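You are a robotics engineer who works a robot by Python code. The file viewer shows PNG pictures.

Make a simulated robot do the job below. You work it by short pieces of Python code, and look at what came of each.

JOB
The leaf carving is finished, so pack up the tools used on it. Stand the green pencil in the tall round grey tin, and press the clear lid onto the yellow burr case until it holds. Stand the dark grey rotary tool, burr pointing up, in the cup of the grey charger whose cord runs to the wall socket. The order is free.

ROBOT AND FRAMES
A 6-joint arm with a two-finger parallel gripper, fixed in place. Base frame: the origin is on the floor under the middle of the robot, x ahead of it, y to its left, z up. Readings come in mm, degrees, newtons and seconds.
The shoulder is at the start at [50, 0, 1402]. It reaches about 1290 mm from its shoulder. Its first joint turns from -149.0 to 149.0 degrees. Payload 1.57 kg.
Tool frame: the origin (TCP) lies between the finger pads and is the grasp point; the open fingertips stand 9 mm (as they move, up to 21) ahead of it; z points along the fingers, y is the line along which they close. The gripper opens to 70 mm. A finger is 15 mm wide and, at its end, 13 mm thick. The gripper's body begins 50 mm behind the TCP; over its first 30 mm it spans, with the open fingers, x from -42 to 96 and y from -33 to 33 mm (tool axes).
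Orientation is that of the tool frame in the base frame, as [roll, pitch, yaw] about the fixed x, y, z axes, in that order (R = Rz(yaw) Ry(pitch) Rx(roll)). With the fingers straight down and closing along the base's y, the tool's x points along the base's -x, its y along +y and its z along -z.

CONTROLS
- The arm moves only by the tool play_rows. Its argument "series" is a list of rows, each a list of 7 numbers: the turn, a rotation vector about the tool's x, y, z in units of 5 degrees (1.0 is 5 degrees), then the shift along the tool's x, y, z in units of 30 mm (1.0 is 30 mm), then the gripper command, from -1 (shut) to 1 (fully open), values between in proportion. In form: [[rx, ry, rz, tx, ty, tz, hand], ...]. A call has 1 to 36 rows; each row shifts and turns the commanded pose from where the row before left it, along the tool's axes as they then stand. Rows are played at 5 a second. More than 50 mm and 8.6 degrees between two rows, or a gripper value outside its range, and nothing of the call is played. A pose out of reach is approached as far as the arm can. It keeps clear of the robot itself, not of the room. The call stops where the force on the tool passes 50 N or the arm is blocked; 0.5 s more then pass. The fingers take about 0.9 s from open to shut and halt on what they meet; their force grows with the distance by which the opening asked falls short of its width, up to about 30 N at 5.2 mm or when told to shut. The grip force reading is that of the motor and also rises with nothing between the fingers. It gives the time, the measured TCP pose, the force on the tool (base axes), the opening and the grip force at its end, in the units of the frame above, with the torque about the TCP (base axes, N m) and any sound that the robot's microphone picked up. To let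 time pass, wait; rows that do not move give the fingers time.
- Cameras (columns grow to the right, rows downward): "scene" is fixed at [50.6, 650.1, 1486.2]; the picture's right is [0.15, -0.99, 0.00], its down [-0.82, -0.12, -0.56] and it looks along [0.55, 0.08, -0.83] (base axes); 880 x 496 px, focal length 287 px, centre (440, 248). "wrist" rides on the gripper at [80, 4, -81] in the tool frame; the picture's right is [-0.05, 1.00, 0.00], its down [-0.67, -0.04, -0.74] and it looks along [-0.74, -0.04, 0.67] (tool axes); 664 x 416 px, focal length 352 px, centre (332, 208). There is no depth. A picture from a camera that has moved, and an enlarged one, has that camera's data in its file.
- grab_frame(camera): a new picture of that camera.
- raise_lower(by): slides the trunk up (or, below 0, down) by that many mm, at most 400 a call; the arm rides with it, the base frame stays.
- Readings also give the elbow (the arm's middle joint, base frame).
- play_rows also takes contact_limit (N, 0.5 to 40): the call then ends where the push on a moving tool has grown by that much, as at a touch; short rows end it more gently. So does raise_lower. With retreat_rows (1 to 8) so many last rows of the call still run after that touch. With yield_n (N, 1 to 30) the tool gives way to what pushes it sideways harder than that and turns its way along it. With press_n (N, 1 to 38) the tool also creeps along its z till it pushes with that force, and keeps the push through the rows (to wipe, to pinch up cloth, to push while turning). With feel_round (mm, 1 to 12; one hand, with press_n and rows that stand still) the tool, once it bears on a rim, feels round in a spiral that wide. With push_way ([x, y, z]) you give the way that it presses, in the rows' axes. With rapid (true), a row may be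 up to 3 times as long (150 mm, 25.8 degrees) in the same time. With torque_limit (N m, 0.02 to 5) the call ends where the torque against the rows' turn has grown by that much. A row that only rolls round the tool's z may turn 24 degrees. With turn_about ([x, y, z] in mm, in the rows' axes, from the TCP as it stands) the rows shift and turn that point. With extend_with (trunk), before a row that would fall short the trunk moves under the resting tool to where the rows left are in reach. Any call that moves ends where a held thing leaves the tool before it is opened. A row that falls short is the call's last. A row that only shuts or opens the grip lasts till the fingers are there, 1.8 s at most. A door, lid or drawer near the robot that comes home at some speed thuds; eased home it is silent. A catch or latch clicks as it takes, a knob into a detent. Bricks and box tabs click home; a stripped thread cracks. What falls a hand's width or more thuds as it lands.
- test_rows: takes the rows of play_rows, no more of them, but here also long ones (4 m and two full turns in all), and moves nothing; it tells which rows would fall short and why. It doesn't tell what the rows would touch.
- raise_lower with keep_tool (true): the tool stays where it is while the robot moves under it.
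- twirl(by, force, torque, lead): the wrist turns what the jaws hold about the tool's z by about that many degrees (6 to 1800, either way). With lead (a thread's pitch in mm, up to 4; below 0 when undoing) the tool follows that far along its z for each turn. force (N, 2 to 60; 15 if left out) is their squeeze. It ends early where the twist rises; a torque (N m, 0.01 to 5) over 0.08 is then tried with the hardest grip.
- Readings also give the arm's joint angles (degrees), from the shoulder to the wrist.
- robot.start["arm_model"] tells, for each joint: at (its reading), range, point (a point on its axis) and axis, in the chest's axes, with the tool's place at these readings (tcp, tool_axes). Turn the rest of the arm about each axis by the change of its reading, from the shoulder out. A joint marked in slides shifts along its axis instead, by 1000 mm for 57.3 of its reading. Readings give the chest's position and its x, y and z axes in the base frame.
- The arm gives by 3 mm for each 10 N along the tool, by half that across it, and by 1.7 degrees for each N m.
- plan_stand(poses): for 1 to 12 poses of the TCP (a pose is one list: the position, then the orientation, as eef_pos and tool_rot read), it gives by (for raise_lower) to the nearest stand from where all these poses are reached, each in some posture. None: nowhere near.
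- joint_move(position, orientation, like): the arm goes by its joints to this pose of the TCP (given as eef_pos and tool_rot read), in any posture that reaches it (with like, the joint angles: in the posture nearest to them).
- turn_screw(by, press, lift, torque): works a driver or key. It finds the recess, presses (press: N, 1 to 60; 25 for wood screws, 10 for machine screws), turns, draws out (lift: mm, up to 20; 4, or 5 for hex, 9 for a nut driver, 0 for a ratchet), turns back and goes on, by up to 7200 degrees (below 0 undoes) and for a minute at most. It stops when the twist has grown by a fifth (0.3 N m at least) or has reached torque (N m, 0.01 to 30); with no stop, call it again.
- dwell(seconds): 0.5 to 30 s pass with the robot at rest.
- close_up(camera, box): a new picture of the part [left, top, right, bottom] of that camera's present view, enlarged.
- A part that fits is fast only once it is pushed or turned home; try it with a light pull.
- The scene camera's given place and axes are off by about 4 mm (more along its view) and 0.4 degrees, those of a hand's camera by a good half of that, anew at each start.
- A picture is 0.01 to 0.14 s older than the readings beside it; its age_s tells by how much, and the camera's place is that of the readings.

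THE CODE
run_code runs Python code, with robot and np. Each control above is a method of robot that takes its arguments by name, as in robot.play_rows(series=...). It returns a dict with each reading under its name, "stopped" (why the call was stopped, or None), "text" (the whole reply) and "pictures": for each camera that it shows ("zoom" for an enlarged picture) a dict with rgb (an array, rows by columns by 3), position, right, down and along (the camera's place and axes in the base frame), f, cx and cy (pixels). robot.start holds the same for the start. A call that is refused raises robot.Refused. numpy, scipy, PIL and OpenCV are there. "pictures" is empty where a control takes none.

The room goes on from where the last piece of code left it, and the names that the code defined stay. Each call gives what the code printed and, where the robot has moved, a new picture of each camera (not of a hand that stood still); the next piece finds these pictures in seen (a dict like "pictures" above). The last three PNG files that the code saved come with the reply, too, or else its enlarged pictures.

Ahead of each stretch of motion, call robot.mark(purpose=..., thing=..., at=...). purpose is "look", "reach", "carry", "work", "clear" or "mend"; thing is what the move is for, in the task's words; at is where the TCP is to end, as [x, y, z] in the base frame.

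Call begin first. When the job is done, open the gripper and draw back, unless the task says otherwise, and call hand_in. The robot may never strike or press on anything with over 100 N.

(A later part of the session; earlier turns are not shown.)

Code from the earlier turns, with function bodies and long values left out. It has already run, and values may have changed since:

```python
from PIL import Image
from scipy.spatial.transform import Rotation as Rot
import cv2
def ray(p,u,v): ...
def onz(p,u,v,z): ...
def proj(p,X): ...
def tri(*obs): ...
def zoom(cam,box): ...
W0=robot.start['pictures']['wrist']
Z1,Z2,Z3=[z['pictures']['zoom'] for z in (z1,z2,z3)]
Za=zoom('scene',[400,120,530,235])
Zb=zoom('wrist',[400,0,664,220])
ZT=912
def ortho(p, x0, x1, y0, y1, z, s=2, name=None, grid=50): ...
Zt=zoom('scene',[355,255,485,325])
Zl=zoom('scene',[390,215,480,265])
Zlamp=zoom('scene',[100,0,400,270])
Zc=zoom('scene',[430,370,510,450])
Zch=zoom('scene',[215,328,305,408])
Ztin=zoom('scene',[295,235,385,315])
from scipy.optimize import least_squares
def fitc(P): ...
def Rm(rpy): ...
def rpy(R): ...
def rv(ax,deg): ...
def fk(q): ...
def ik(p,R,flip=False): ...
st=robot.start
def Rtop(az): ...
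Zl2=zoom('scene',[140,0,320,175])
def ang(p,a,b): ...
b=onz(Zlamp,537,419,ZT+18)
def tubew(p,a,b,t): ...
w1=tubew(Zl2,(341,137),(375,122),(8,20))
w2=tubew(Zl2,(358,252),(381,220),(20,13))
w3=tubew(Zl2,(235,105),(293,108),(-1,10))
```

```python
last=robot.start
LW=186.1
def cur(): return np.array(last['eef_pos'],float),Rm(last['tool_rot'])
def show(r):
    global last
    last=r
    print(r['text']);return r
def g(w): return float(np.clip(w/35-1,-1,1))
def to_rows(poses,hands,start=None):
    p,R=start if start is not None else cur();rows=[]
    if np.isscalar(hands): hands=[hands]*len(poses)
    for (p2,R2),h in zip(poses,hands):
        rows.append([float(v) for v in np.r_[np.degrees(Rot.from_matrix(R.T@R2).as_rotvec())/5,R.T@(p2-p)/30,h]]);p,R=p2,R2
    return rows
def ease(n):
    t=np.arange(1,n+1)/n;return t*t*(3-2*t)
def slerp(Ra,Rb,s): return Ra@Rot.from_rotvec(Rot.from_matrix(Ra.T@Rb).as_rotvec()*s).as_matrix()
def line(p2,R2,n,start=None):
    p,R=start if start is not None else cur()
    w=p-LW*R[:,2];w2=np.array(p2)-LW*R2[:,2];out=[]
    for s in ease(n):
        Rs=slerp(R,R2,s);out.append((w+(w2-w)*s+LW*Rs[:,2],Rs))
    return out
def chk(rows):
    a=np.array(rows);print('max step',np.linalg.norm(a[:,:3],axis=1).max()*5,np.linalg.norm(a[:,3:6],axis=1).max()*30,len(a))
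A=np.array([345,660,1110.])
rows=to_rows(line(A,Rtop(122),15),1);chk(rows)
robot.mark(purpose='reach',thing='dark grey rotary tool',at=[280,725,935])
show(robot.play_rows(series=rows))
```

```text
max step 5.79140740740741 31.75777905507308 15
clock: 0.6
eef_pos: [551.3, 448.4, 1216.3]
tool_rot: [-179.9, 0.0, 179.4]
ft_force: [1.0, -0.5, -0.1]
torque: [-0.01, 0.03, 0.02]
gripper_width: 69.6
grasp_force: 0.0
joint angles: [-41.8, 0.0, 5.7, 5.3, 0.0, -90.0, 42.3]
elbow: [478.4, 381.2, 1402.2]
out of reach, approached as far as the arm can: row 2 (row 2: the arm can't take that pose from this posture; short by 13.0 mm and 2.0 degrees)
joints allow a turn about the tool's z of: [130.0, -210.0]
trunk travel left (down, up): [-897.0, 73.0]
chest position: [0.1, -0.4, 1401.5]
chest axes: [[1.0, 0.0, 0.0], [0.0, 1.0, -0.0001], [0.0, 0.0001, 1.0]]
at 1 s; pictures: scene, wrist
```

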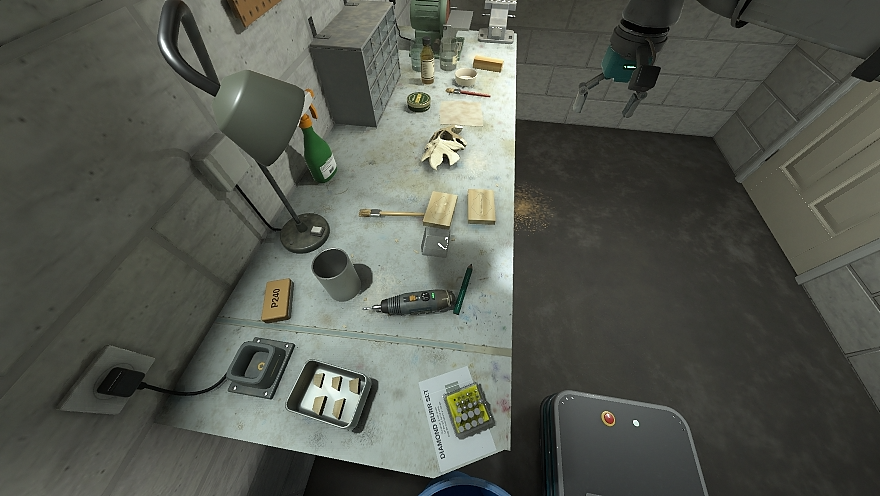

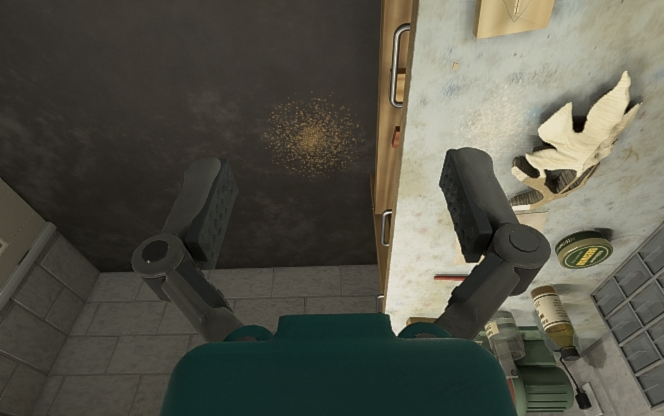

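```python
def level(p2,R2):
    # TCP pose with the same xy but at the wrist's present height
    p,R=cur();wz=(p-LW*R[:,2])[2]
    return np.array([p2[0],p2[1],wz+LW*R2[2,2]])
show(robot.raise_lower(by=-180))
TILT=15
Rg=Rtop(106)@rv([0,1,0],-TILT)
G=np.array([280.4,724.5,935])
rows=to_rows(line(level(G,Rg),Rg,16),1);chk(rows)
t=robot.test_rows(series=rows)['text'];print(t)
if t.startswith('every'): show(robot.play_rows(series=rows))
print(level(G,Rg),rpy(Rg))
```

```text
clock: 3.2
eef_pos: [551.6, 447.7, 1036.3]
tool_rot: [-180.0, 0.0, 179.4]
ft_force: [0.2, 0.0, 0.0]
torque: [0.03, -0.04, -0.02]
gripper_width: 69.6
grasp_force: 0.0
joint angles: [-41.8, 0.0, 5.7, 5.3, 0.0, -90.0, 42.3]
elbow: [476.7, 382.5, 1221.9]
trunk travel left (down, up): [-717.0, 253.0]
chest position: [-0.5, 0.9, 1222.1]
chest axes: [[1.0, 0.0, 0.0], [0.0, 1.0, 0.0], [0.0, 0.0, 1.0]]
max step 6.967143801858734 36.0095819242175 16
every row is in reach
clock: 6.7
eef_pos: [280.2, 725.2, 1042.2]
tool_rot: [-179.8, 15.0, 106.0]
ft_force: [0.4, 0.1, 0.1]
torque: [0.01, 0.0, 0.01]
gripper_width: 69.6
grasp_force: 0.0
joint angles: [-74.2, 0.0, 9.4, 9.0, -7.9, -102.8, 147.4]
elbow: [238.2, 675.3, 1220.3]
joints allow a turn about the tool's z of: [20.0, -320.0]
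trunk travel left (down, up): [-717.0, 253.0]
chest position: [-0.5, 1.0, 1221.7]
chest axes: [[1.0, 0.0, 0.0], [0.0, 1.0, -0.0001], [0.0, 0.0001, 1.0]]
[ 280.4  724.5 1042.2] [180.  15. 106.]
at 7 s; pictures: scene, wrist
```

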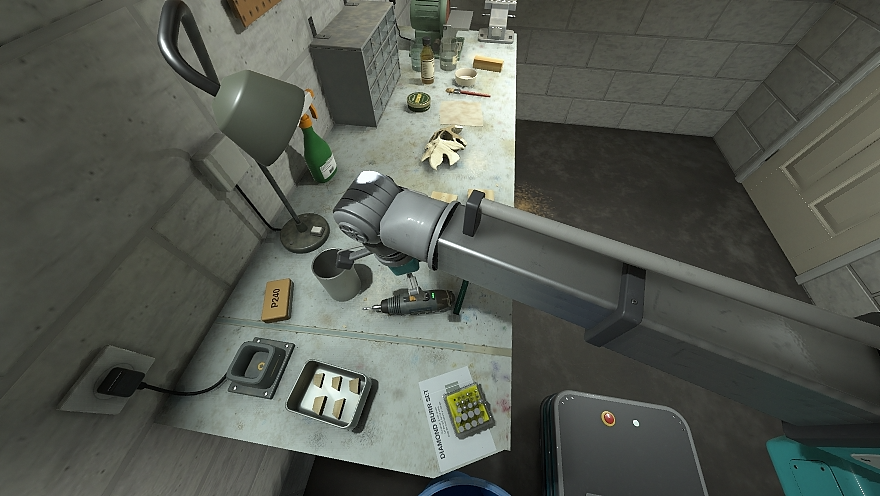

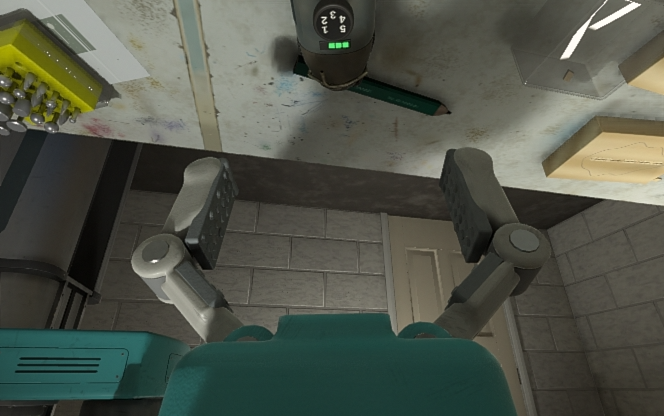

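```python
W1=seen['wrist'];S1=seen['scene'];P1=cur()
W1a=zoom('wrist',[270,0,470,125])
W1b=zoom('wrist',[0,0,220,138])
W1c=zoom('wrist',[484,0,664,112])
S1a=zoom('scene',[310,225,450,315])
Image.fromarray(np.vstack([np.hstack([W1a['rgb'],W1b['rgb']])])).save('a.png')
Image.fromarray(W1c['rgb']).save('b.png')
Image.fromarray(S1a['rgb']).save('c.png')
print(W1['position'],proj(S1a,W1['position']))
```

```text
[ 258.4  821.2 1098.4] [283.  218.4]
at 7 s; pictures: a.png, b.png, c.png
```

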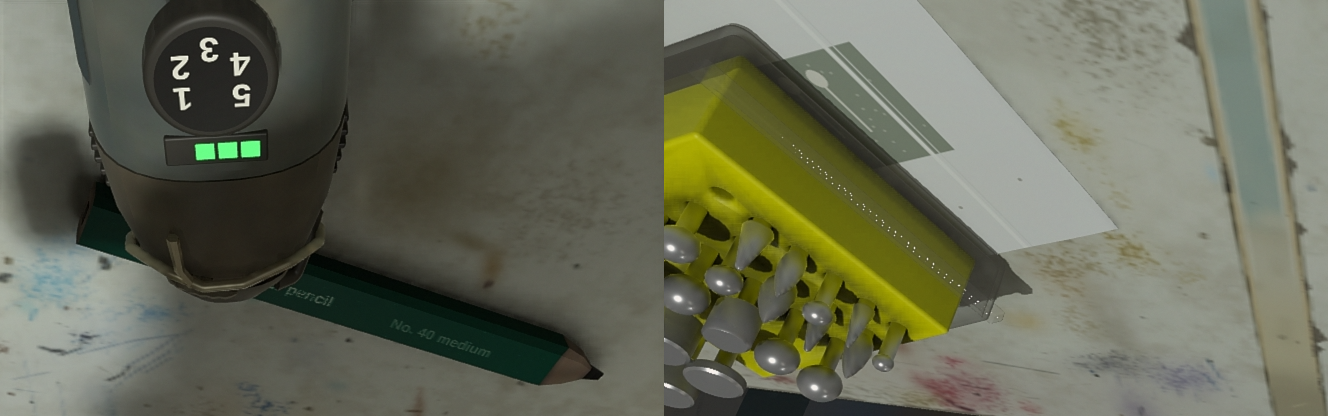

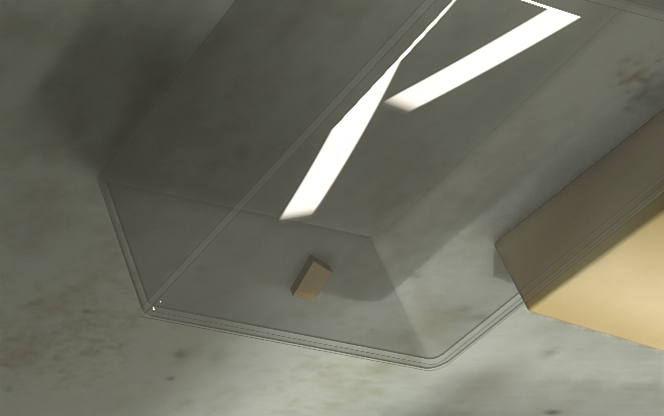

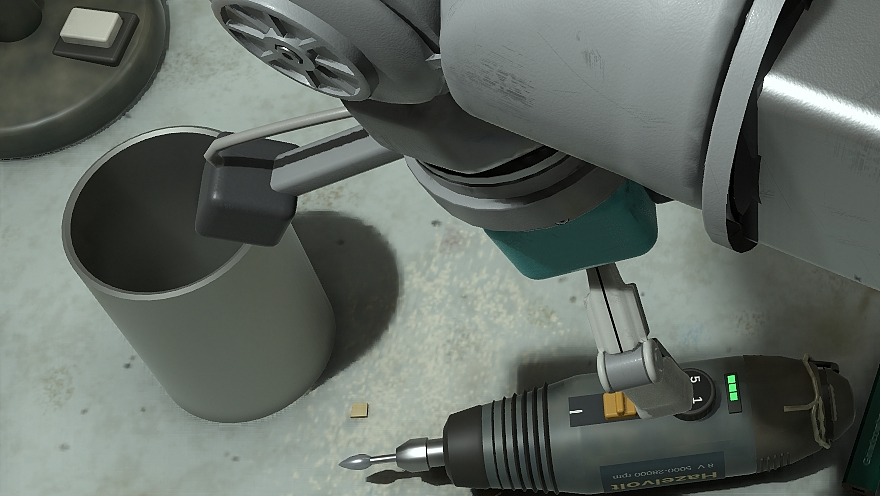

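```python
print('pencil tip',tri((Zt,788,70),(W1a,601,376)))
print('LED mid',tri((Zt,528,284),(W1a,228,150.5)))
print('dial 5',tri((Zt,482,274),(W1a,241,96)),'dial 2',tri((Zt,469,301),(W1a,180,67)))
print('paper corner',tri((Z2,450,60),(W1b,1117-664,229)))
print('yellow c1',tri((Zc,294,166),(W1b,698-664,134)),'c2',tri((Zc,477,92),(W1b,947-664,332)))
print('lid top',tri((Zl,557,349),(W1c,143,316)),tri((Zl,589,151),(W1c,435,371)),'bot',tri((Zl,552,422),(W1c,99,177)))
print('chip',tri((Zl,618,243),(W1c,312,280)))
# cylinder fit from silhouettes
sil=[(Zt,345,266),(Zt,440,252),(Zt,545,244),(Zt,350,415),(Zt,450,405),(Zt,556,388),(W1a,72,20),(W1a,88,115),(W1a,350,10),(W1a,347,100)]
def res(x):
    c=np.array([x[0],724.5,x[1]]);a=np.array([np.cos(np.radians(x[2])),np.sin(np.radians(x[2])),0]);o=[]
    for p,u,v in sil:
        q,d=ray(p,u,v);n=np.cross(a,d);o.append(abs((c-q)@n)/np.linalg.norm(n)-x[3])
    return o
s=least_squares(res,[280,935,106,23]);print(s.x,s.fun)
for z in (1090,1105,1120): print(z,[onz(S1a,*q,z) for q in [(196,232),(205,155),(277,246),(240,138)]])
```

```text
pencil tip (array([406.4, 627.5, 901.3]), [1.4, 1.4])
LED mid (array([293.1, 701.3, 943.3]), [2.2, 2.2])
dial 5 (array([291.5, 715. , 949.3]), [2.3, 2.3]) dial 2 (array([282.2, 717.4, 949.5]), [2.3, 2.3])
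paper corner (array([177.1, 616.3, 901.9]), [1.8, 1.8])
yellow c1 (array([116.1, 649.2, 926. ]), [1.0, 1.0]) c2 (array([142.1, 600. , 925.6]), [1.7, 1.7])
lid top (array([417.6, 687.8, 928.9]), [1.3, 1.3]) (array([478.8, 687.9, 928.6]), [0.6, 0.6]) bot (array([417.9, 688.5, 894.8]), [1.7, 1.7])
chip (array([473.4, 678.6, 897.3]), [1.3, 1.3])
[283.2 930.  105.7  21.7] [ 0.7  1.6  0.3  0.5  1.2 -0.  -0.8 -1.  -1.5 -1. ]
1090 [array([ 254.8,  848.3, 1090. ]), array([ 280.7,  854.9, 1090. ]), array([ 253.8,  823.7, 1090. ]), array([ 288.1,  846.6, 1090. ])]
1105 [array([ 247.1,  840.8, 1105. ]), array([ 272. ,  847.2, 1105. ]), array([ 246.1,  817.1, 1105. ]), array([ 279.1,  839.2, 1105. ])]
1120 [array([ 239.4,  833.3, 1120. ]), array([ 263.3,  839.4, 1120. ]), array([ 238.4,  810.5, 1120. ]), array([ 270.1,  831.7, 1120. ])]
at 7 s; pictures: none, as the robot has not moved
```

```python
def camR(p): return np.c_[p['right'],p['down'],p['along']]
np.set_printoptions(precision=2,suppress=True)
P0=(np.array(st['eef_pos']),Rm(st['tool_rot']))
for p,(t,R) in ((W0,P0),(Zb,P0),(W1,P1),(W1a,P1),(W1c,P1)):
    print(R.T@(p['position']-t),np.round(R.T@camR(p),4).T.tolist(),p['f'],p['cx'],p['cy'])
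Wf1=zoom('wrist',[110,145,280,305]);Wf2=zoom('wrist',[410,135,580,295])
Sf=zoom('scene',[385,255,445,305])
```

```text
[ 79.3   4.1 -78.2] [[-0.0535, 0.9986, -0.0], [-0.6659, -0.0357, -0.7451], [-0.744, -0.0399, 0.667]] 351.9 332.0 208.0
[ 79.3   4.1 -78.2] [[-0.0535, 0.9986, -0.0], [-0.6659, -0.0357, -0.7451], [-0.744, -0.0399, 0.667]] 665.4 36.2 393.3
[ 80.4    5.23 -79.74] [[-0.0532, 0.9986, -0.0], [-0.6653, -0.0353, -0.7457], [-0.7446, -0.0397, 0.6663]] 351.9 332.0 208.0
[ 80.4    5.23 -79.74] [[-0.0532, 0.9986, -0.0], [-0.6653, -0.0353, -0.7457], [-0.7446, -0.0397, 0.6663]] 1168.3 205.8 690.6
[ 80.4    5.23 -79.74] [[-0.0532, 0.9986, -0.0], [-0.6653, -0.0353, -0.7457], [-0.7446, -0.0397, 0.6663]] 1298.1 -560.7 767.3
at 7 s; pictures: 043_zoom.png, 044_zoom.png, 045_zoom.png
```

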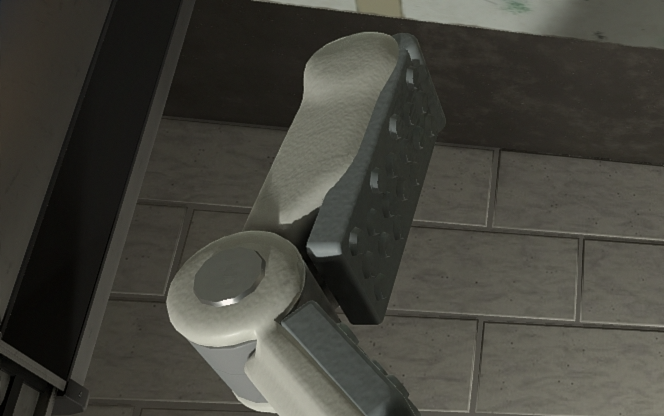

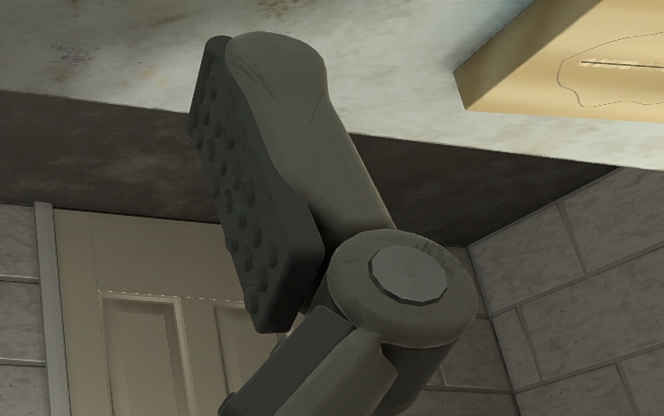

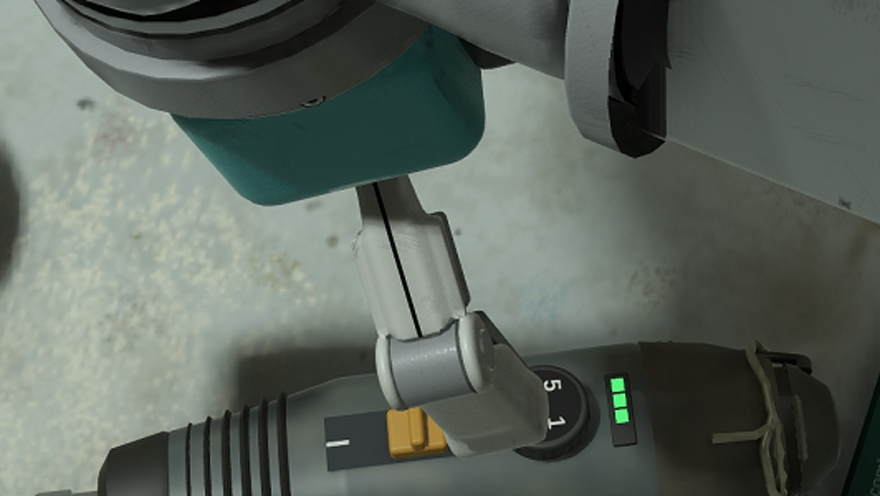

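```python
def orth_g(p,x0,x1,y0,y1,z,s=2):
    xs=np.arange(x1,x0,-1/s);ys=np.arange(y1,y0,-1/s)
    X,Y=np.meshgrid(xs,ys,indexing='ij');Pw=np.stack([X,Y,np.full_like(X,z)],-1)
    uv=proj(p,Pw).astype(np.float32);H,W=p['rgb'].shape[:2]
    ok=(uv[...,0]>1)&(uv[...,0]<W-1)&(uv[...,1]>1)&(uv[...,1]<H-1)&((Pw-p['position'])@p['along']>0)
    im=cv2.remap(np.log(p['rgb'].astype(np.float32)+10),uv[...,0]-0.5,uv[...,1]-0.5,cv2.INTER_LINEAR,borderMode=cv2.BORDER_REPLICATE)
    return cv2.GaussianBlur(im,(0,0),1.0)-cv2.GaussianBlur(im,(0,0),5),ok,Pw
def match(pa,pb,reg,z=906,hw=20,sr=24,th=0.62,step=24):
    A,oa,Pw=orth_g(pa,*reg,z);B,ob,_=orth_g(pb,*reg,z);out=[]
    for i in range(hw+sr,A.shape[0]-hw-sr,step):
        for j in range(hw+sr,A.shape[1]-hw-sr,step):
            if not ob[i-hw:i+hw,j-hw:j+hw].all() or not oa[i-hw-10:i+hw+10,j-hw-10:j+hw+10].all(): continue
            T=B[i-hw:i+hw,j-hw:j+hw]
            if np.abs(T).max()>0.5: continue
            c=cv2.matchTemplate(A[i-hw-sr:i+hw+sr,j-hw-sr:j+hw+sr],T,cv2.TM_CCOEFF_NORMED)
            a,b=np.unravel_index(c.argmax(),c.shape)
            if c[a,b]<th or min(a,b)<1 or max(a,b)>2*sr-1: continue
            c2=c.copy();c2[max(a-5,0):a+6,max(b-5,0):b+6]=0
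            if c2.max()>0.7*c[a,b]: continue
            da=.5*(c[a-1,b]-c[a+1,b])/(c[a-1,b]-2*c[a,b]+c[a+1,b]);db=.5*(c[a,b-1]-c[a,b+1])/(c[a,b-1]-2*c[a,b]+c[a,b+1])
            Xb=Pw[i,j];Xa=Xb-np.array([(a+da-sr)/2,(b+db-sr)/2,0])
            out.append((Xa,Xb,c[a,b]))
    return out
Sd=zoom('scene',[400,310,520,400]);Se=zoom('scene',[400,60,520,140])
W1d=zoom('wrist',[120,0,340,160]);W1e=zoom('wrist',[400,20,664,190])
M={}
for nm,pa,pb,reg in [('Za-Zb',Za,Zb,(580,900,510,850)),('Se-W0',Se,W0,(750,1100,510,900)),('Z1-W1a',Z1,W1a,(220,470,520,760)),('Z1-W1e',Z1,W1e,(330,600,510,760)),('Sd-W1d',Sd,W1d,(120,330,510,700)),('Z1-W1d',Z1,W1d,(200,380,510,700))]:
    M[nm]=match(pa,pb,reg);d=np.array([a-b for a,b,c in M[nm]])
    print(nm,len(d),np.median(d,0) if len(d) else '',d.std(0) if len(d) else '')
```

```text
Za-Zb 218 [ 4.32 -3.02  0.  ] [0.82 0.77 0.  ]
Se-W0 149 [ 8.71 -5.08  0.  ] [0.97 1.17 0.  ]
Z1-W1a 18 [ 3.83 -7.13  0.  ] [1.05 0.51 0.  ]
Z1-W1e 82 [ 4.96 -8.42  0.  ] [2.87 4.62 0.  ]
Sd-W1d 60 [ 0.27 -7.43  0.  ] [1.03 0.67 0.  ]
Z1-W1d 27 [ 1.58 -8.13  0.  ] [0.39 0.41 0.  ]
at 7 s; pictures: 047_zoom.png, 048_zoom.png, 049_zoom.png
```

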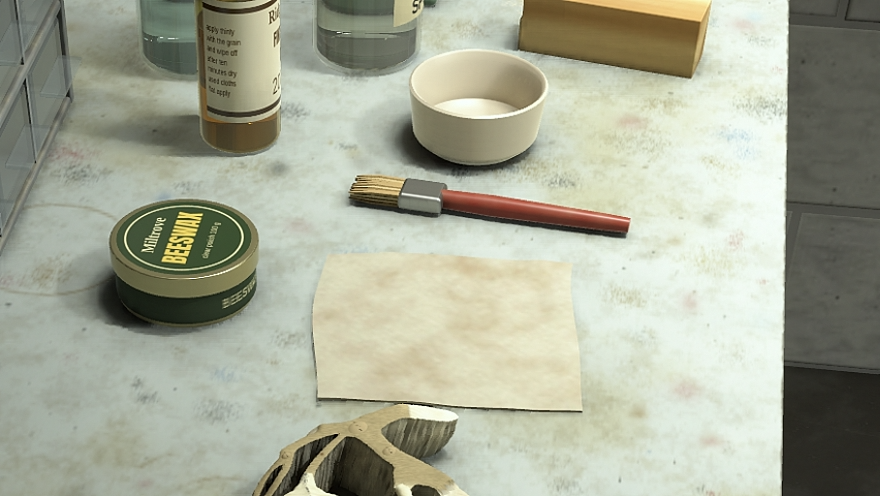

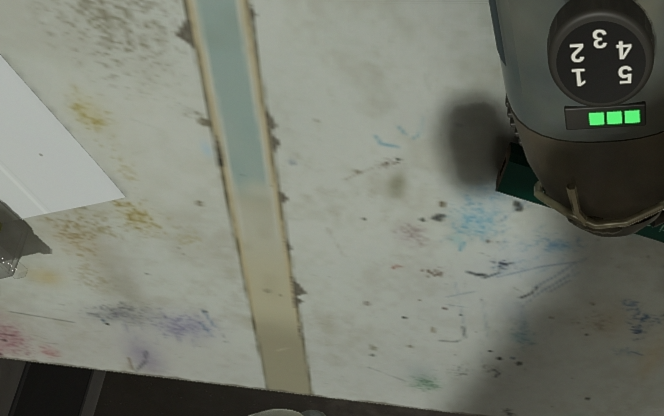

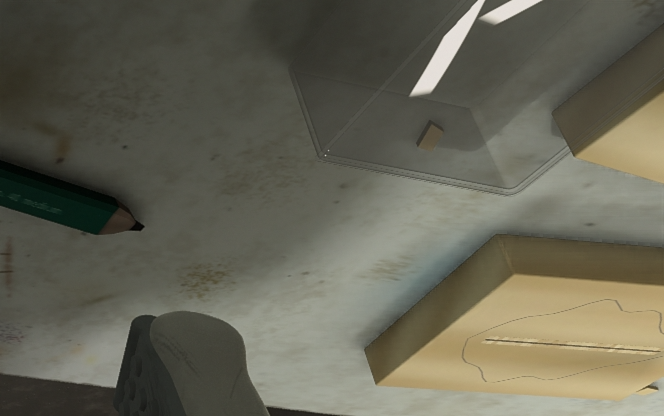

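```python
STN={}   # station -> TCP pose
def tag(name,pose,*pics):
    STN[name]=pose
    for p in pics: p['stn']=name
tag('0',P0,W0,Zb);tag('1',P1,W1,W1a,W1b,W1c,W1d,W1e,Wf1,Wf2)
PAIRS=[]
def addpair(pa,pb,m,nmax=40):
    if len(m)<3: return
    d=np.array([a-b for a,b,c in m]);k=np.linalg.norm(d-np.median(d,0),axis=1)<4
    m=[x for x,kk in zip(m,k) if kk];idx=np.linspace(0,len(m)-1,min(nmax,len(m))).astype(int)
    PAIRS.append((pa,proj(pa,np.array([m[i][0] for i in idx])),pb,proj(pb,np.array([m[i][1] for i in idx]))))
for nm,pa,pb in [('Za-Zb',Za,Zb),('Se-W0',Se,W0),('Z1-W1a',Z1,W1a),('Z1-W1e',Z1,W1e),('Sd-W1d',Sd,W1d),('Z1-W1d',Z1,W1d)]: addpair(pa,pb,M[nm])
XC=np.zeros(13+3*20+3)
def cor(p,x=None):
    x=XC if x is None else x
    R=camR(p);o=np.array(p['position'],float)
    if 'stn' in p:
        k=list(STN).index(p['stn']);o=o+R@x[6:9]+x[16+3*k:19+3*k];R=R@Rot.from_rotvec(np.radians(x[9:12])).as_matrix()
    else:
        o=o+R@x[0:3];R=R@Rot.from_rotvec(np.radians(x[3:6])).as_matrix()
    q=dict(p);q.update(position=o,right=R[:,0],down=R[:,1],along=R[:,2]);return q
def onzv(p,uv,z):
    uv=np.array(uv,float);d=np.c_[(uv[:,0]-p['cx'])/p['f'],(uv[:,1]-p['cy'])/p['f'],np.ones(len(uv))]@camR(p).T
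    return p['position']+d*((z-p['position'][2])/d[:,2])[:,None]
def miss(p,uv,X):
    o,d=ray(p,*uv);v=X-o;return v-d*(v@d)
GOBS=[(Wf1,(229,276),'1',(1,-1)),(Wf2,(409,274),'1',(1,1)),(Sf,(433,359),'1',(0,-1))]
ZOBS=[]
def bares(x,split=False):
    o=[]
    for pa,ua,pb,ub in PAIRS:
        dist=np.linalg.norm(onzv(pb,ub,905)-pb['position'],axis=1).mean()
        o.append(((onzv(cor(pa,x),ua,905+x[12])-onzv(cor(pb,x),ub,905+x[12]))[:,:2]/(dist/400)).ravel())
    for p,uv,s,sg in GOBS:
        t,R=STN[s];X=t+R@np.array([sg[0]*(8+x[13]),sg[1]*(48+x[14]),-25+x[15]])
        o.append(miss(cor(p,x),uv,X)/0.8)
    for z,sg in ZOBS: o.append(np.array([(905+x[12]-z)/sg]))
    o+= [x[0:3]/[3,3,5],x[3:6]/0.3,x[6:9]/[1.7,1.7,2.8],x[9:12]/0.18,x[13:16]/10,x[16:]/0.8]
    return o if split else np.concatenate(o)
def solve():
    global XC,ZT
    s=least_squares(bares,XC,loss='soft_l1',f_scale=2);XC=s.x;ZT=905+XC[12]
    sd=np.sqrt(np.diag(np.linalg.inv(s.jac.T@s.jac)))
    print('scene',XC[:6],'wrist',XC[6:12],'ZT',round(ZT,1),'+-',round(sd[12],1),'pivot',XC[13:16]+[8,48,-25],'stn',XC[16:16+3*len(STN)])
    print('rms',[round(float(np.sqrt((r**2).mean())),2) for r in bares(XC,True)])
solve()
def T(*obs): return tri(*[(cor(p),u,v) for p,u,v in obs])
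print('pencil tip',T((Zt,788,70),(W1a,601,376)))
print('LED mid',T((Zt,528,284),(W1a,228,150.5)))
print('dial 5',T((Zt,482,274),(W1a,241,96)))
print('yellow c1',T((Zc,294,166),(W1b,698-664,134)),'c2',T((Zc,477,92),(W1b,947-664,332)))
print('lid top',T((Zl,557,349),(W1c,143,316)),T((Zl,589,151),(W1c,435,371)),'bot',T((Zl,552,422),(W1c,99,177)))
sil0=sil;sil=[(cor(p),u,v) for p,u,v in sil0]
s=least_squares(res,[280,935,106,23]);print(s.x,s.fun)
```

```text
scene [-0.88  1.58 -3.48 -0.38 -0.11 -0.41] wrist [-1.39 -0.3   0.5   0.05 -0.17 -0.11] ZT 898.5 +- 1.8 pivot [  9.89  45.11 -28.37] stn [-0.26  0.08  0.32 -0.26 -0.42 -0.32]
rms [0.17, 0.14, 0.19, 0.23, 0.18, 0.14, 0.27, 0.28, 0.08, 0.53, 1.09, 0.49, 0.68, 0.28, 0.12]
pencil tip (array([400.75, 628.63, 901.88]), [0.0, 0.0])
LED mid (array([288.84, 701.29, 942.22]), [0.1, 0.1])
dial 5 (array([287.25, 714.98, 948.28]), [0.1, 0.1])
yellow c1 (array([110.85, 647.25, 923.26]), [0.4, 0.4]) c2 (array([137.44, 598.  , 923.28]), [0.3, 0.3])
lid top (array([410.66, 689.14, 930.57]), [0.0, 0.0]) (array([470.2 , 689.59, 930.97]), [0.2, 0.2]) bot (array([410.96, 689.66, 896.82]), [0.1, 0.1])
[280.17 920.83 106.11  22.33] [ 0.37  1.3   0.02  0.36  1.   -0.25 -0.54 -0.61 -0.99 -0.66]
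at 7 s; pictures: none, as the robot has not moved
```

```python
def O(p,u,v,z): return onz(cor(p),u,v,z)
def places():
    print('tool',[O(Zt,*q,ZT+22.5) for q in [(45,378),(175,364),(678,300)]])
    print('tin bottom',fitc([O(Ztin,*q,ZT) for q in [(395,396),(420,409),(457,413),(500,404),(540,379),(564,340),(570,305)]]))
    for h in (100,105,110):
        print(h,fitc([O(Ztin,*q,ZT+h) for q in [(262,197),(290,130),(340,92),(400,79),(460,94),(496,150),(470,220),(420,260),(355,276),(290,252)]]))
    print('ring',O(Zch,450,236,ZT+5),'screws',np.mean([O(Zch,*q,ZT+6) for q in [(427,77),(605,108),(473,407),(280,373)]],0))
    for h in (40,44):
        c=np.array([O(Zch,*q,ZT+h) for q in [(372,106),(470,121),(496,160),(437,283),(385,308),(285,294),(265,254),(330,132)]]);print(h,c.min(0),c.max(0),(c.min(0)+c.max(0))/2)
    print('pencil',[O(Zt,*q,ZT+4) for q in [(788,70),(759,98),(797,106),(664,403),(709,415)]])
places()
print('cam body',[O(S1a,*q,1105) for q in [(196,232),(205,155),(277,246),(240,138)]])
```

```text
tool [array([244.69, 844.48, 921.04]), array([255.24, 806.28, 921.04]), array([300.25, 655.72, 921.04])]
tin bottom (array([297.73, 905.38]), 35.9)
100 (array([301.11, 908.36]), 36.4)
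105 (array([298.52, 905.73]), 36.0)
110 (array([295.93, 903.1 ]), 35.6)
ring [ 110.49 1005.21  903.54] screws [ 110.69 1005.14  904.54]
40 [ 84.83 980.99 938.54] [ 138.17 1034.37  938.54] [ 111.5  1007.68  938.54]
44 [ 84.56 978.58 942.54] [ 137.51 1031.57  942.54] [ 111.03 1005.08  942.54]
pencil [array([400.41, 628.66, 902.54]), array([387.65, 637.53, 902.54]), array([386.51, 624.24, 902.54]), array([273.15, 655.9 , 902.54]), array([271.42, 641.45, 902.54])]
cam body [array([ 240.13,  841.41, 1105.  ]), array([ 264.89,  847.82, 1105.  ]), array([ 239.32,  817.7 , 1105.  ]), array([ 272.05,  839.86, 1105.  ])]
at 7 s; pictures: none, as the robot has not moved
```

```python
robot.mark(purpose='reach',thing='dark grey rotary tool',at=[280,725,925])
show(robot.raise_lower(by=925-cur()[0][2]))
if last['stopped'] is None and abs(last['ft_force'][2])<3:
    show(robot.play_rows(series=[[0,0,0,0,0,0,-1]]))
```

```text
clock: 8.5
eef_pos: [280.3, 725.4, 924.0]
tool_rot: [-179.8, 14.9, 106.0]
ft_force: [0.2, 0.1, 0.0]
torque: [0.0, 0.0, 0.01]
gripper_width: 69.6
grasp_force: 0.1
joint angles: [-74.2, 0.0, 9.4, 9.0, -7.8, -102.7, 147.3]
elbow: [241.6, 673.6, 1105.3]
trunk travel left (down, up): [-600.0, 370.0]
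chest position: [0.4, -0.4, 1105.0]
chest axes: [[1.0, 0.0, 0.0], [0.0, 1.0, 0.0], [0.0, 0.0, 1.0]]
clock: 9.9
eef_pos: [280.1, 725.5, 924.1]
tool_rot: [-179.9, 14.9, 106.0]
ft_force: [0.2, -1.0, 1.7]
mean force: [0.07, 0.08, 0.78]
torque: [-0.01, -0.04, -0.04]
gripper_width: 42.8
grasp_force: 29.4
joint angles: [-74.2, 0.0, 9.4, 9.0, -7.9, -102.7, 147.3]
elbow: [241.6, 673.6, 1105.3]
joints allow a turn about the tool's z of: [20.0, -320.0]
trunk travel left (down, up): [-600.0, 370.0]
chest position: [0.3, -0.4, 1105.0]
chest axes: [[1.0, 0.0, 0.0001], [0.0, 1.0, 0.0], [-0.0001, 0.0, 1.0]]
at 10 s; pictures: scene, wrist
```

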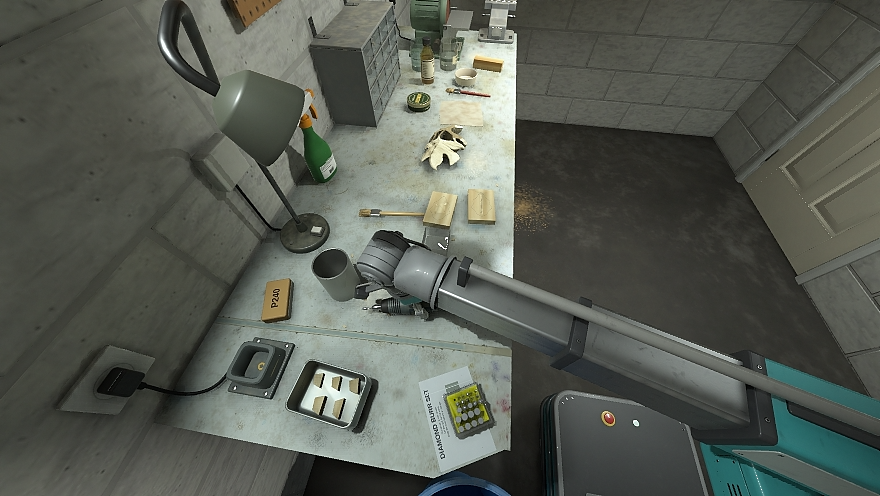

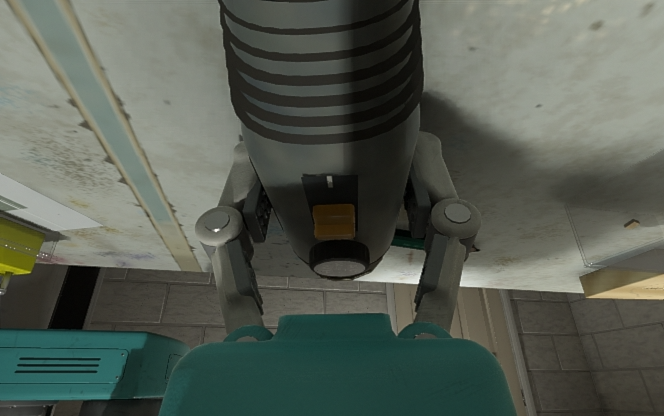

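```python
P2=cur();W2=seen['wrist']
W2a=zoom('wrist',[0,0,330,270]);W2b=zoom('wrist',[400,0,664,300]);W2c=zoom('wrist',[180,110,500,310])
tag('2',P2,W2,W2a,W2b,W2c)
def addm(pa,pb,reg,**k):
    m=match(cor(pa),cor(pb),reg,z=ZT,**k)
    if len(m)<3: print('few');return
    d=np.array([a-b for a,b,c in m]);print(len(d),np.median(d,0),d.std(0))
    kk=np.linalg.norm(d-np.median(d,0),axis=1)<3
    m=[x for x,q in zip(m,kk) if q];idx=np.linspace(0,len(m)-1,min(30,len(m))).astype(int)
    PAIRS.append((pa,proj(cor(pa),np.array([m[i][0] for i in idx])),pb,proj(cor(pb),np.array([m[i][1] for i in idx]))))
addm(Sd,W2a,(120,280,510,780));addm(Z1,W2b,(290,480,560,880));addm(Z1,W2a,(190,290,560,880))
solve()
# tool geometry in the hand frame
ta=np.array([np.cos(np.radians(106.1)),np.sin(np.radians(106.1)),0]);butt=O(Zt,678,300,ZT+22.5)
BUTT=P2[1].T@(butt-P2[0]);AX=P2[1].T@ta;print('butt in hand',BUTT,'axis',AX)
CUP=np.array([110.8,1005.1])
Rp=Rtop(94)@rv([0,1,0],90-TILT)
start=(P2[0]+[0,0,60],P2[1]);wz=(start[0]-LW*start[1][:,2])[2]
pp=np.r_[CUP-(Rp@BUTT)[:2],wz+LW*Rp[2,2]]
path=line(pp,Rp,22,start)
for p,R in path[::2]+path[-1:]:
    pts=[(p+R@(BUTT+AX*s),22) for s in range(15,160,20)]+[(p+R@[0,y,-20],10) for y in (-35,35)]+[(p+R@[0,0,-70],45),(p+R@[85,0,-88],25)]
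    dt=min(np.hypot(max(np.linalg.norm(q[:2]-[298,905])-36,0),max(q[2]-1005,0))-r for q,r in pts)
    print(p,ik(p,R)[3:],'butt',p+R@BUTT,'tin',round(dt))
chk(to_rows(path,-1,start))
```

```text
44 [-0.96  0.61  0.  ] [0.16 0.18 0.  ]
51 [-1.84  1.    0.  ] [0.35 0.27 0.  ]
few
scene [-0.78  1.76 -3.59 -0.38 -0.08 -0.46] wrist [-1.55 -0.58  0.64  0.01 -0.21 -0.18] ZT 898.3 +- 1.7 pivot [  9.41  45.28 -27.88] stn [-0.29  0.36  0.56  0.18 -0.55 -0.27 -0.79 -0.03 -0.32]
rms [0.18, 0.15, 0.19, 0.23, 0.23, 0.16, 0.33, 0.41, 0.35, 0.4, 0.11, 0.56, 1.16, 0.58, 0.9, 0.24, 0.21]
butt in hand [-69.81  -0.01  22.02] axis [ 0.97 -0.   -0.26]
[278.9  727.47 983.66] [  -7.6  -102.22  147.6 ] butt [298.93 657.18 979.64] tin 45
[269.99 742.24 980.88] [ -5.63 -98.71 148.95] butt [289.43 672.26 971.76] tin 40
[254.07 769.34 978.15] [ -2.39 -92.24 151.06] butt [272.28 700.82 959.95] tin 29
[233.27 805.78 979.15] [  1.42 -83.36 153.31] butt [249.58 740.97 949.29] tin 29
[209.82 847.6  986.98] [  5.34 -72.76 155.27] butt [223.62 789.53 944.6 ] tin 32
[ 185.93  890.04 1003.  ] [  9.17 -61.17 156.64] butt [196.76 841.79 949.03] tin 36
[ 163.51  928.46 1026.18] [ 12.94 -49.42 157.2 ] butt [171.25 892.27 963.02] tin 64
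[ 144.04  959.42 1053.36] [ 16.84 -38.38 156.71] butt [148.89 936.03 984.17] tin 97
[ 128.52  981.43 1080.08] [ 21.18 -28.9  154.91] butt [ 130.98  969.8  1007.85] tin 122
[ 117.59  994.87 1101.69] [ 26.   -21.85 151.8 ] butt [ 118.36  992.33 1028.54] tin 140
[ 111.8  1001.13 1114.09] [ 29.94 -18.01 148.74] butt [ 111.68 1003.64 1040.93] tin 150
[ 111.03 1001.9  1115.78] [ 30.58 -17.5  148.22] butt [ 110.8  1005.1  1042.65] tin 152
max step 6.155804346727409 25.750582383694816 22
at 10 s; pictures: 053_zoom.png, 054_zoom.png, 055_zoom.png
```

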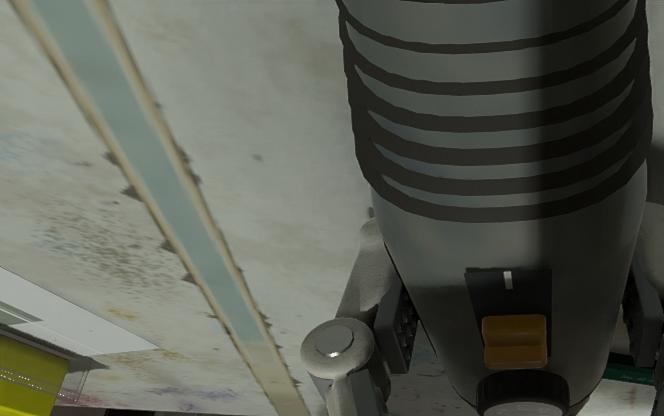

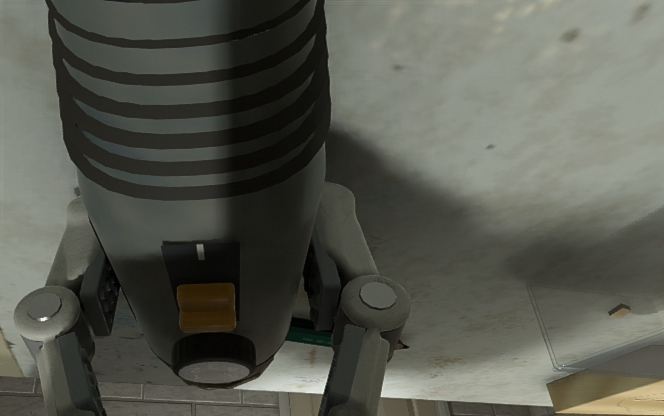

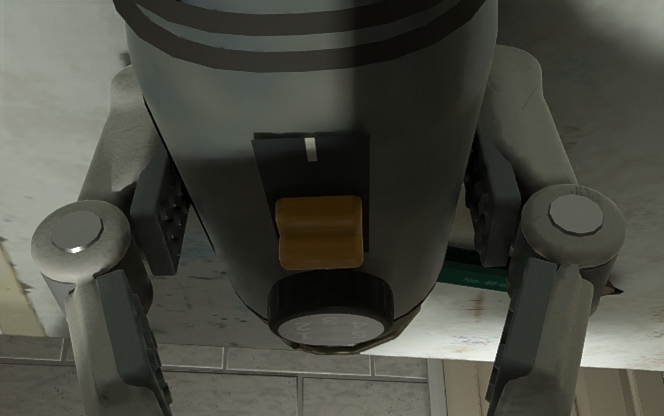

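```python
CUP=O(Zch,450,236,ZT+5)[:2];print(CUP)
robot.mark(purpose='carry',thing='dark grey rotary tool',at=[111,1002,977])
show(robot.raise_lower(by=55))
w=robot.grab_frame(camera='wrist')['pictures']['wrist']
a=cv2.cvtColor(W2['rgb'],cv2.COLOR_RGB2GRAY)[165:275,295:375];b=cv2.cvtColor(w['rgb'],cv2.COLOR_RGB2GRAY)[145:295,275:395]
c=cv2.matchTemplate(b,a,cv2.TM_CCOEFF_NORMED);sh=np.array(np.unravel_index(c.argmax(),c.shape))-20;print('shift in hand',sh,c.max())
if last['stopped'] is None and np.abs(sh).max()<=4 and last['gripper_width']>41:
    rows=to_rows(line(level(CUP-(Rp@BUTT)[:2],Rp),Rp,22),-1);chk(rows)
    t=robot.test_rows(series=rows)['text'];print(t)
    if t.startswith('every'): show(robot.play_rows(series=rows))
```

```text
[ 110.15 1004.54]
clock: 11.2
eef_pos: [281.2, 725.0, 981.4]
tool_rot: [-179.8, 14.9, 106.0]
ft_force: [0.5, -0.6, -2.9]
torque: [-0.01, 0.0, 0.0]
gripper_width: 42.8
grasp_force: 29.4
joint angles: [-74.2, 0.0, 9.4, 9.0, -7.9, -102.7, 147.3]
elbow: [241.0, 675.8, 1160.5]
trunk travel left (down, up): [-655.0, 315.0]
chest position: [-0.9, 1.3, 1161.6]
chest axes: [[1.0, 0.0, -0.0001], [0.0, 1.0, -0.0002], [0.0001, 0.0002, 1.0]]
shift in hand [0 0] 0.9554446
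max step 6.15631413850212 25.802105653196584 22
every row is in reach
clock: 15.9
eef_pos: [110.1, 1001.8, 1110.8]
tool_rot: [179.2, -74.7, 94.8]
ft_force: [0.6, 0.3, -2.0]
torque: [-0.01, 0.01, 0.02]
gripper_width: 42.8
grasp_force: 29.0
joint angles: [-84.9, 0.0, 10.1, 9.7, 30.2, -17.7, 148.4]
elbow: [114.4, 722.9, 1161.4]
joints allow a turn about the tool's z of: [20.0, -320.0]
trunk travel left (down, up): [-655.0, 315.0]
chest position: [-1.0, 1.5, 1161.4]
chest axes: [[1.0, 0.0, 0.0], [0.0, 1.0, -0.0003], [0.0, 0.0003, 1.0]]
at 16 s; pictures: scene, wrist
```

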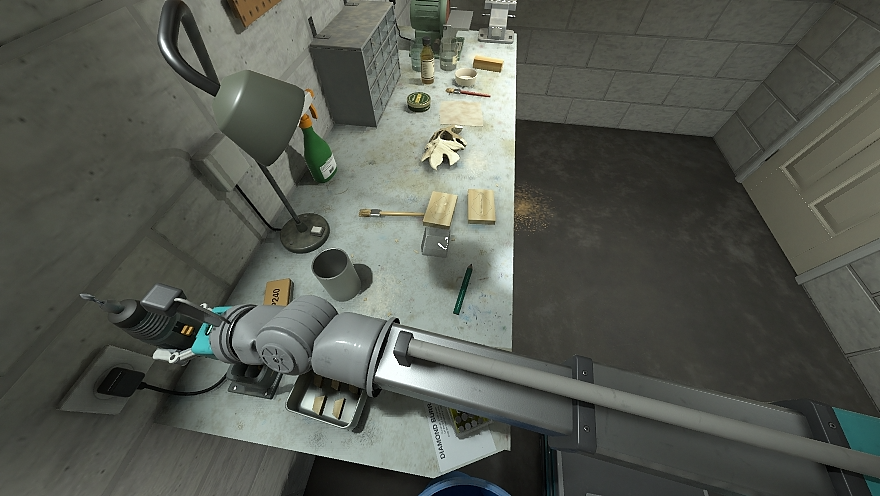

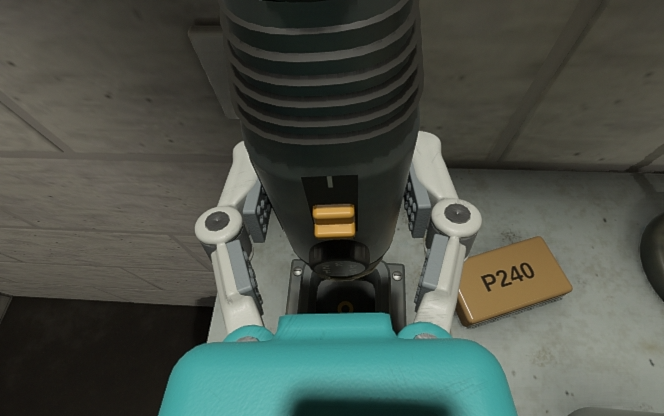

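```python
P3=cur();W3=seen['wrist']
W3b=zoom('wrist',[440,170,664,416])
W3a=zoom('wrist',[275,240,415,328]);S3a=zoom('scene',[70,275,240,375])
tag('3',P3,W3,W3a,W3b)
for p in (W3a,S3a):
    print([proj(cor(p),P3[0]+P3[1]@(BUTT+AX*s)) for s in (0,157,197)],proj(cor(p),np.r_[CUP,ZT+5]))
```

```text
[array([311.57,  71.93]), array([   95.03, -2101.  ]), array([ -2144.47, -24573.29])] [331.77 315.95]
[array([744.44, 359.12]), array([268.68, 169.66]), array([74.75, 92.43])] [968.83 451.67]
at 16 s; pictures: 061_zoom.png, 062_zoom.png, 063_zoom.png
```

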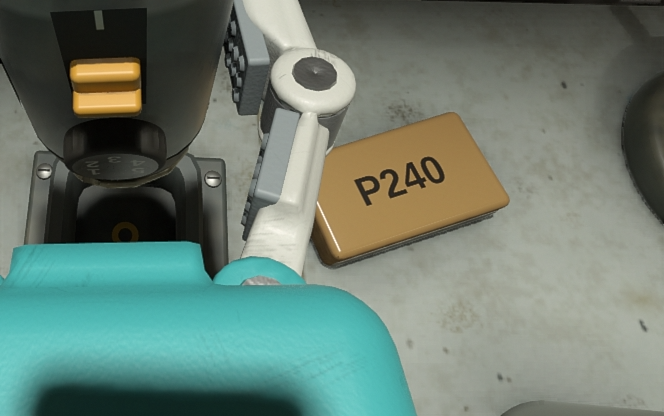

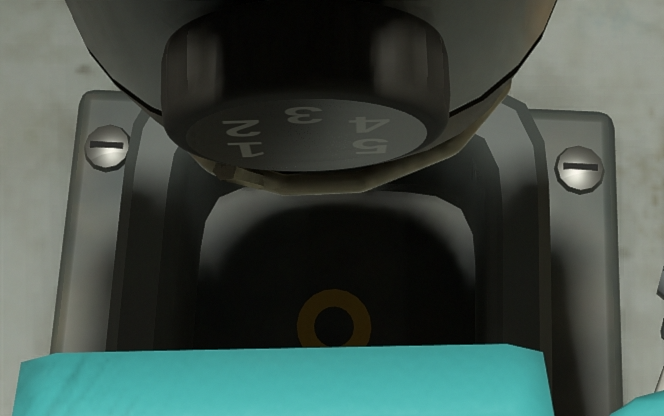

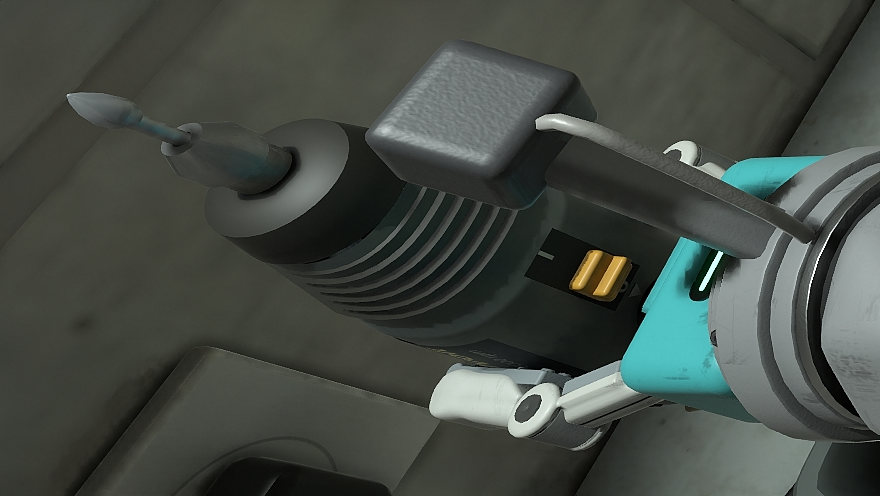

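```python
print('ring',T((Zch,450,236),(W3a,334,326)),O(W3a,334,326,ZT+5))
print('screws',T((Zch,427,77),(W3a,579,167)),T((Zch,280,373),(W3a,106,145)))
b=P3[0]+P3[1]@BUTT;print('butt',b,'axis',P3[1]@AX*100)
print('cam in tool',P3[1].T@(W3['position']-P3[0]),P2[1].T@(W2['position']-P2[0]))
print('rim',[O(W3a,*q,ZT+44) for q in [(168,200),(166,340),(497,200),(504,335)]])
```

```text
ring (array([ 110.25, 1002.29,  906.69]), [0.5, 0.5]) [ 110.65 1002.77  903.27]
screws (array([ 153.98, 1032.78,  907.95]), [0.3, 0.3]) (array([  66.4 , 1033.18,  906.6 ]), [0.1, 0.1])
butt [ 110.16 1004.64 1037.65] axis [ -0.64   0.65 100.  ]
cam in tool [ 80.19   5.69 -80.84] [ 78.94   5.64 -80.83]
rim [array([  83.66, 1014.21,  942.27]), array([ 85.33, 992.04, 942.27]), array([ 136.93, 1016.81,  942.27]), array([138.04, 995.58, 942.27])]
at 16 s; pictures: none, as the robot has not moved
```

```python
show(robot.raise_lower(by=-88))
P4=cur();W4a=zoom('wrist',[220,200,460,350]);S4a=zoom('scene',[170,310,310,410]);tag('4',P4,W4a)
b=P4[0]+P4[1]@BUTT;print('butt',b,'axis',P4[1]@AX*100)
print(proj(cor(W4a),np.array([[154,1032.8,907.3],[66.4,1033.2,907.3]])))
print('cam in tool',P4[1].T@(W4a['position']-P4[0]))
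```

```text
clock: 17.4
eef_pos: [109.9, 1001.6, 1024.3]
tool_rot: [179.2, -74.8, 94.8]
ft_force: [0.3, 0.7, -3.2]
torque: [0.0, -0.03, 0.02]
gripper_width: 42.8
grasp_force: 29.1
joint angles: [-84.9, 0.0, 10.0, 9.7, 30.3, -17.7, 148.2]
elbow: [113.7, 721.7, 1073.0]
trunk travel left (down, up): [-567.0, 403.0]
chest position: [-0.6, 0.5, 1073.3]
chest axes: [[1.0, 0.0, 0.0], [0.0, 1.0, -0.0003], [0.0, 0.0003, 1.0]]
butt [ 109.95 1004.56  951.16] axis [ -0.62   0.48 100.  ]
[[530.24  98.9 ]
 [160.13  83.78]]
cam in tool [ 77.68   6.46 -81.69]
at 17 s; pictures: scene, wrist, 065_zoom.png, 066_zoom.png
```

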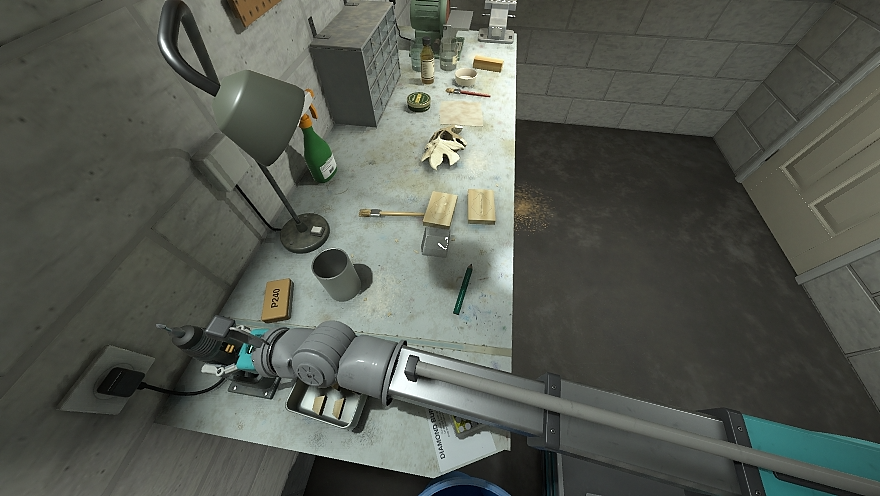

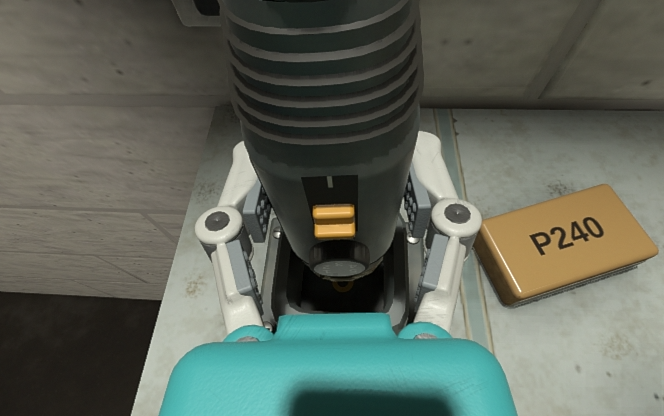

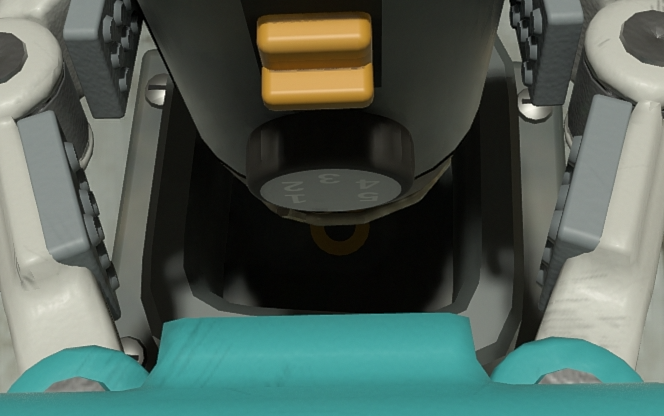

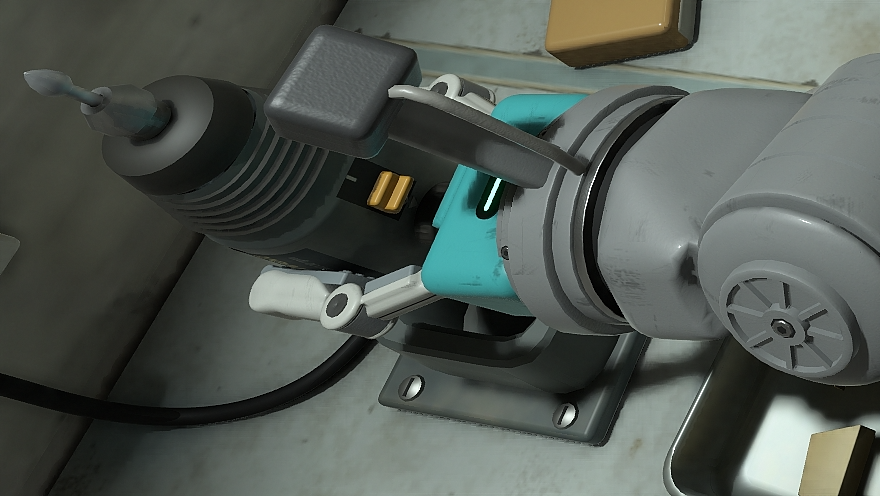

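```python
MOUNT=np.array([79.6,4.9,-80.6])
def camT(p):
    # corrected wrist camera in the tool frame
    t,R=STN[p['stn']];Rc=P0[1].T@camR(W0)
    o=MOUNT+Rc@XC[6:9];Rc=Rc@Rot.from_rotvec(np.radians(XC[9:12])).as_matrix()
    q=dict(p);q.update(position=o,right=Rc[:,0],down=Rc[:,1],along=Rc[:,2]);return q
def camB(p):
    t,R=STN[p['stn']];q=camT(p)
    q.update(position=t+R@q['position'],right=R@q['right'],down=R@q['down'],along=R@q['along']);return q
print('ring',onz(camB(W4a),339,230,906),onz(camB(W3a),334,326,906))
print('screws',onz(camB(W4a),534,104,907),onz(camB(W4a),160,91,907))
print('rim',[onz(camB(W4a),*q,943) for q in [(184,262),(480,272),(250,312)]])
print('butt',P4[0]+P4[1]@BUTT, 'burr tip px',proj(cor(S4a),P4[0]+P4[1]@(BUTT+AX*197)))
```

```text
ring [ 109.13 1001.82  906.  ] [ 109.78 1002.12  906.  ]
screws [ 153.43 1033.57  907.  ] [  64.49 1033.31  907.  ]
rim [array([ 82.16, 984.91, 943.  ]), array([136.3 , 985.78, 943.  ]), array([ 95.17, 976.59, 943.  ])]
butt [ 109.95 1004.56  951.16] burr tip px [22.86 69.93]
at 17 s; pictures: none, as the robot has not moved
```

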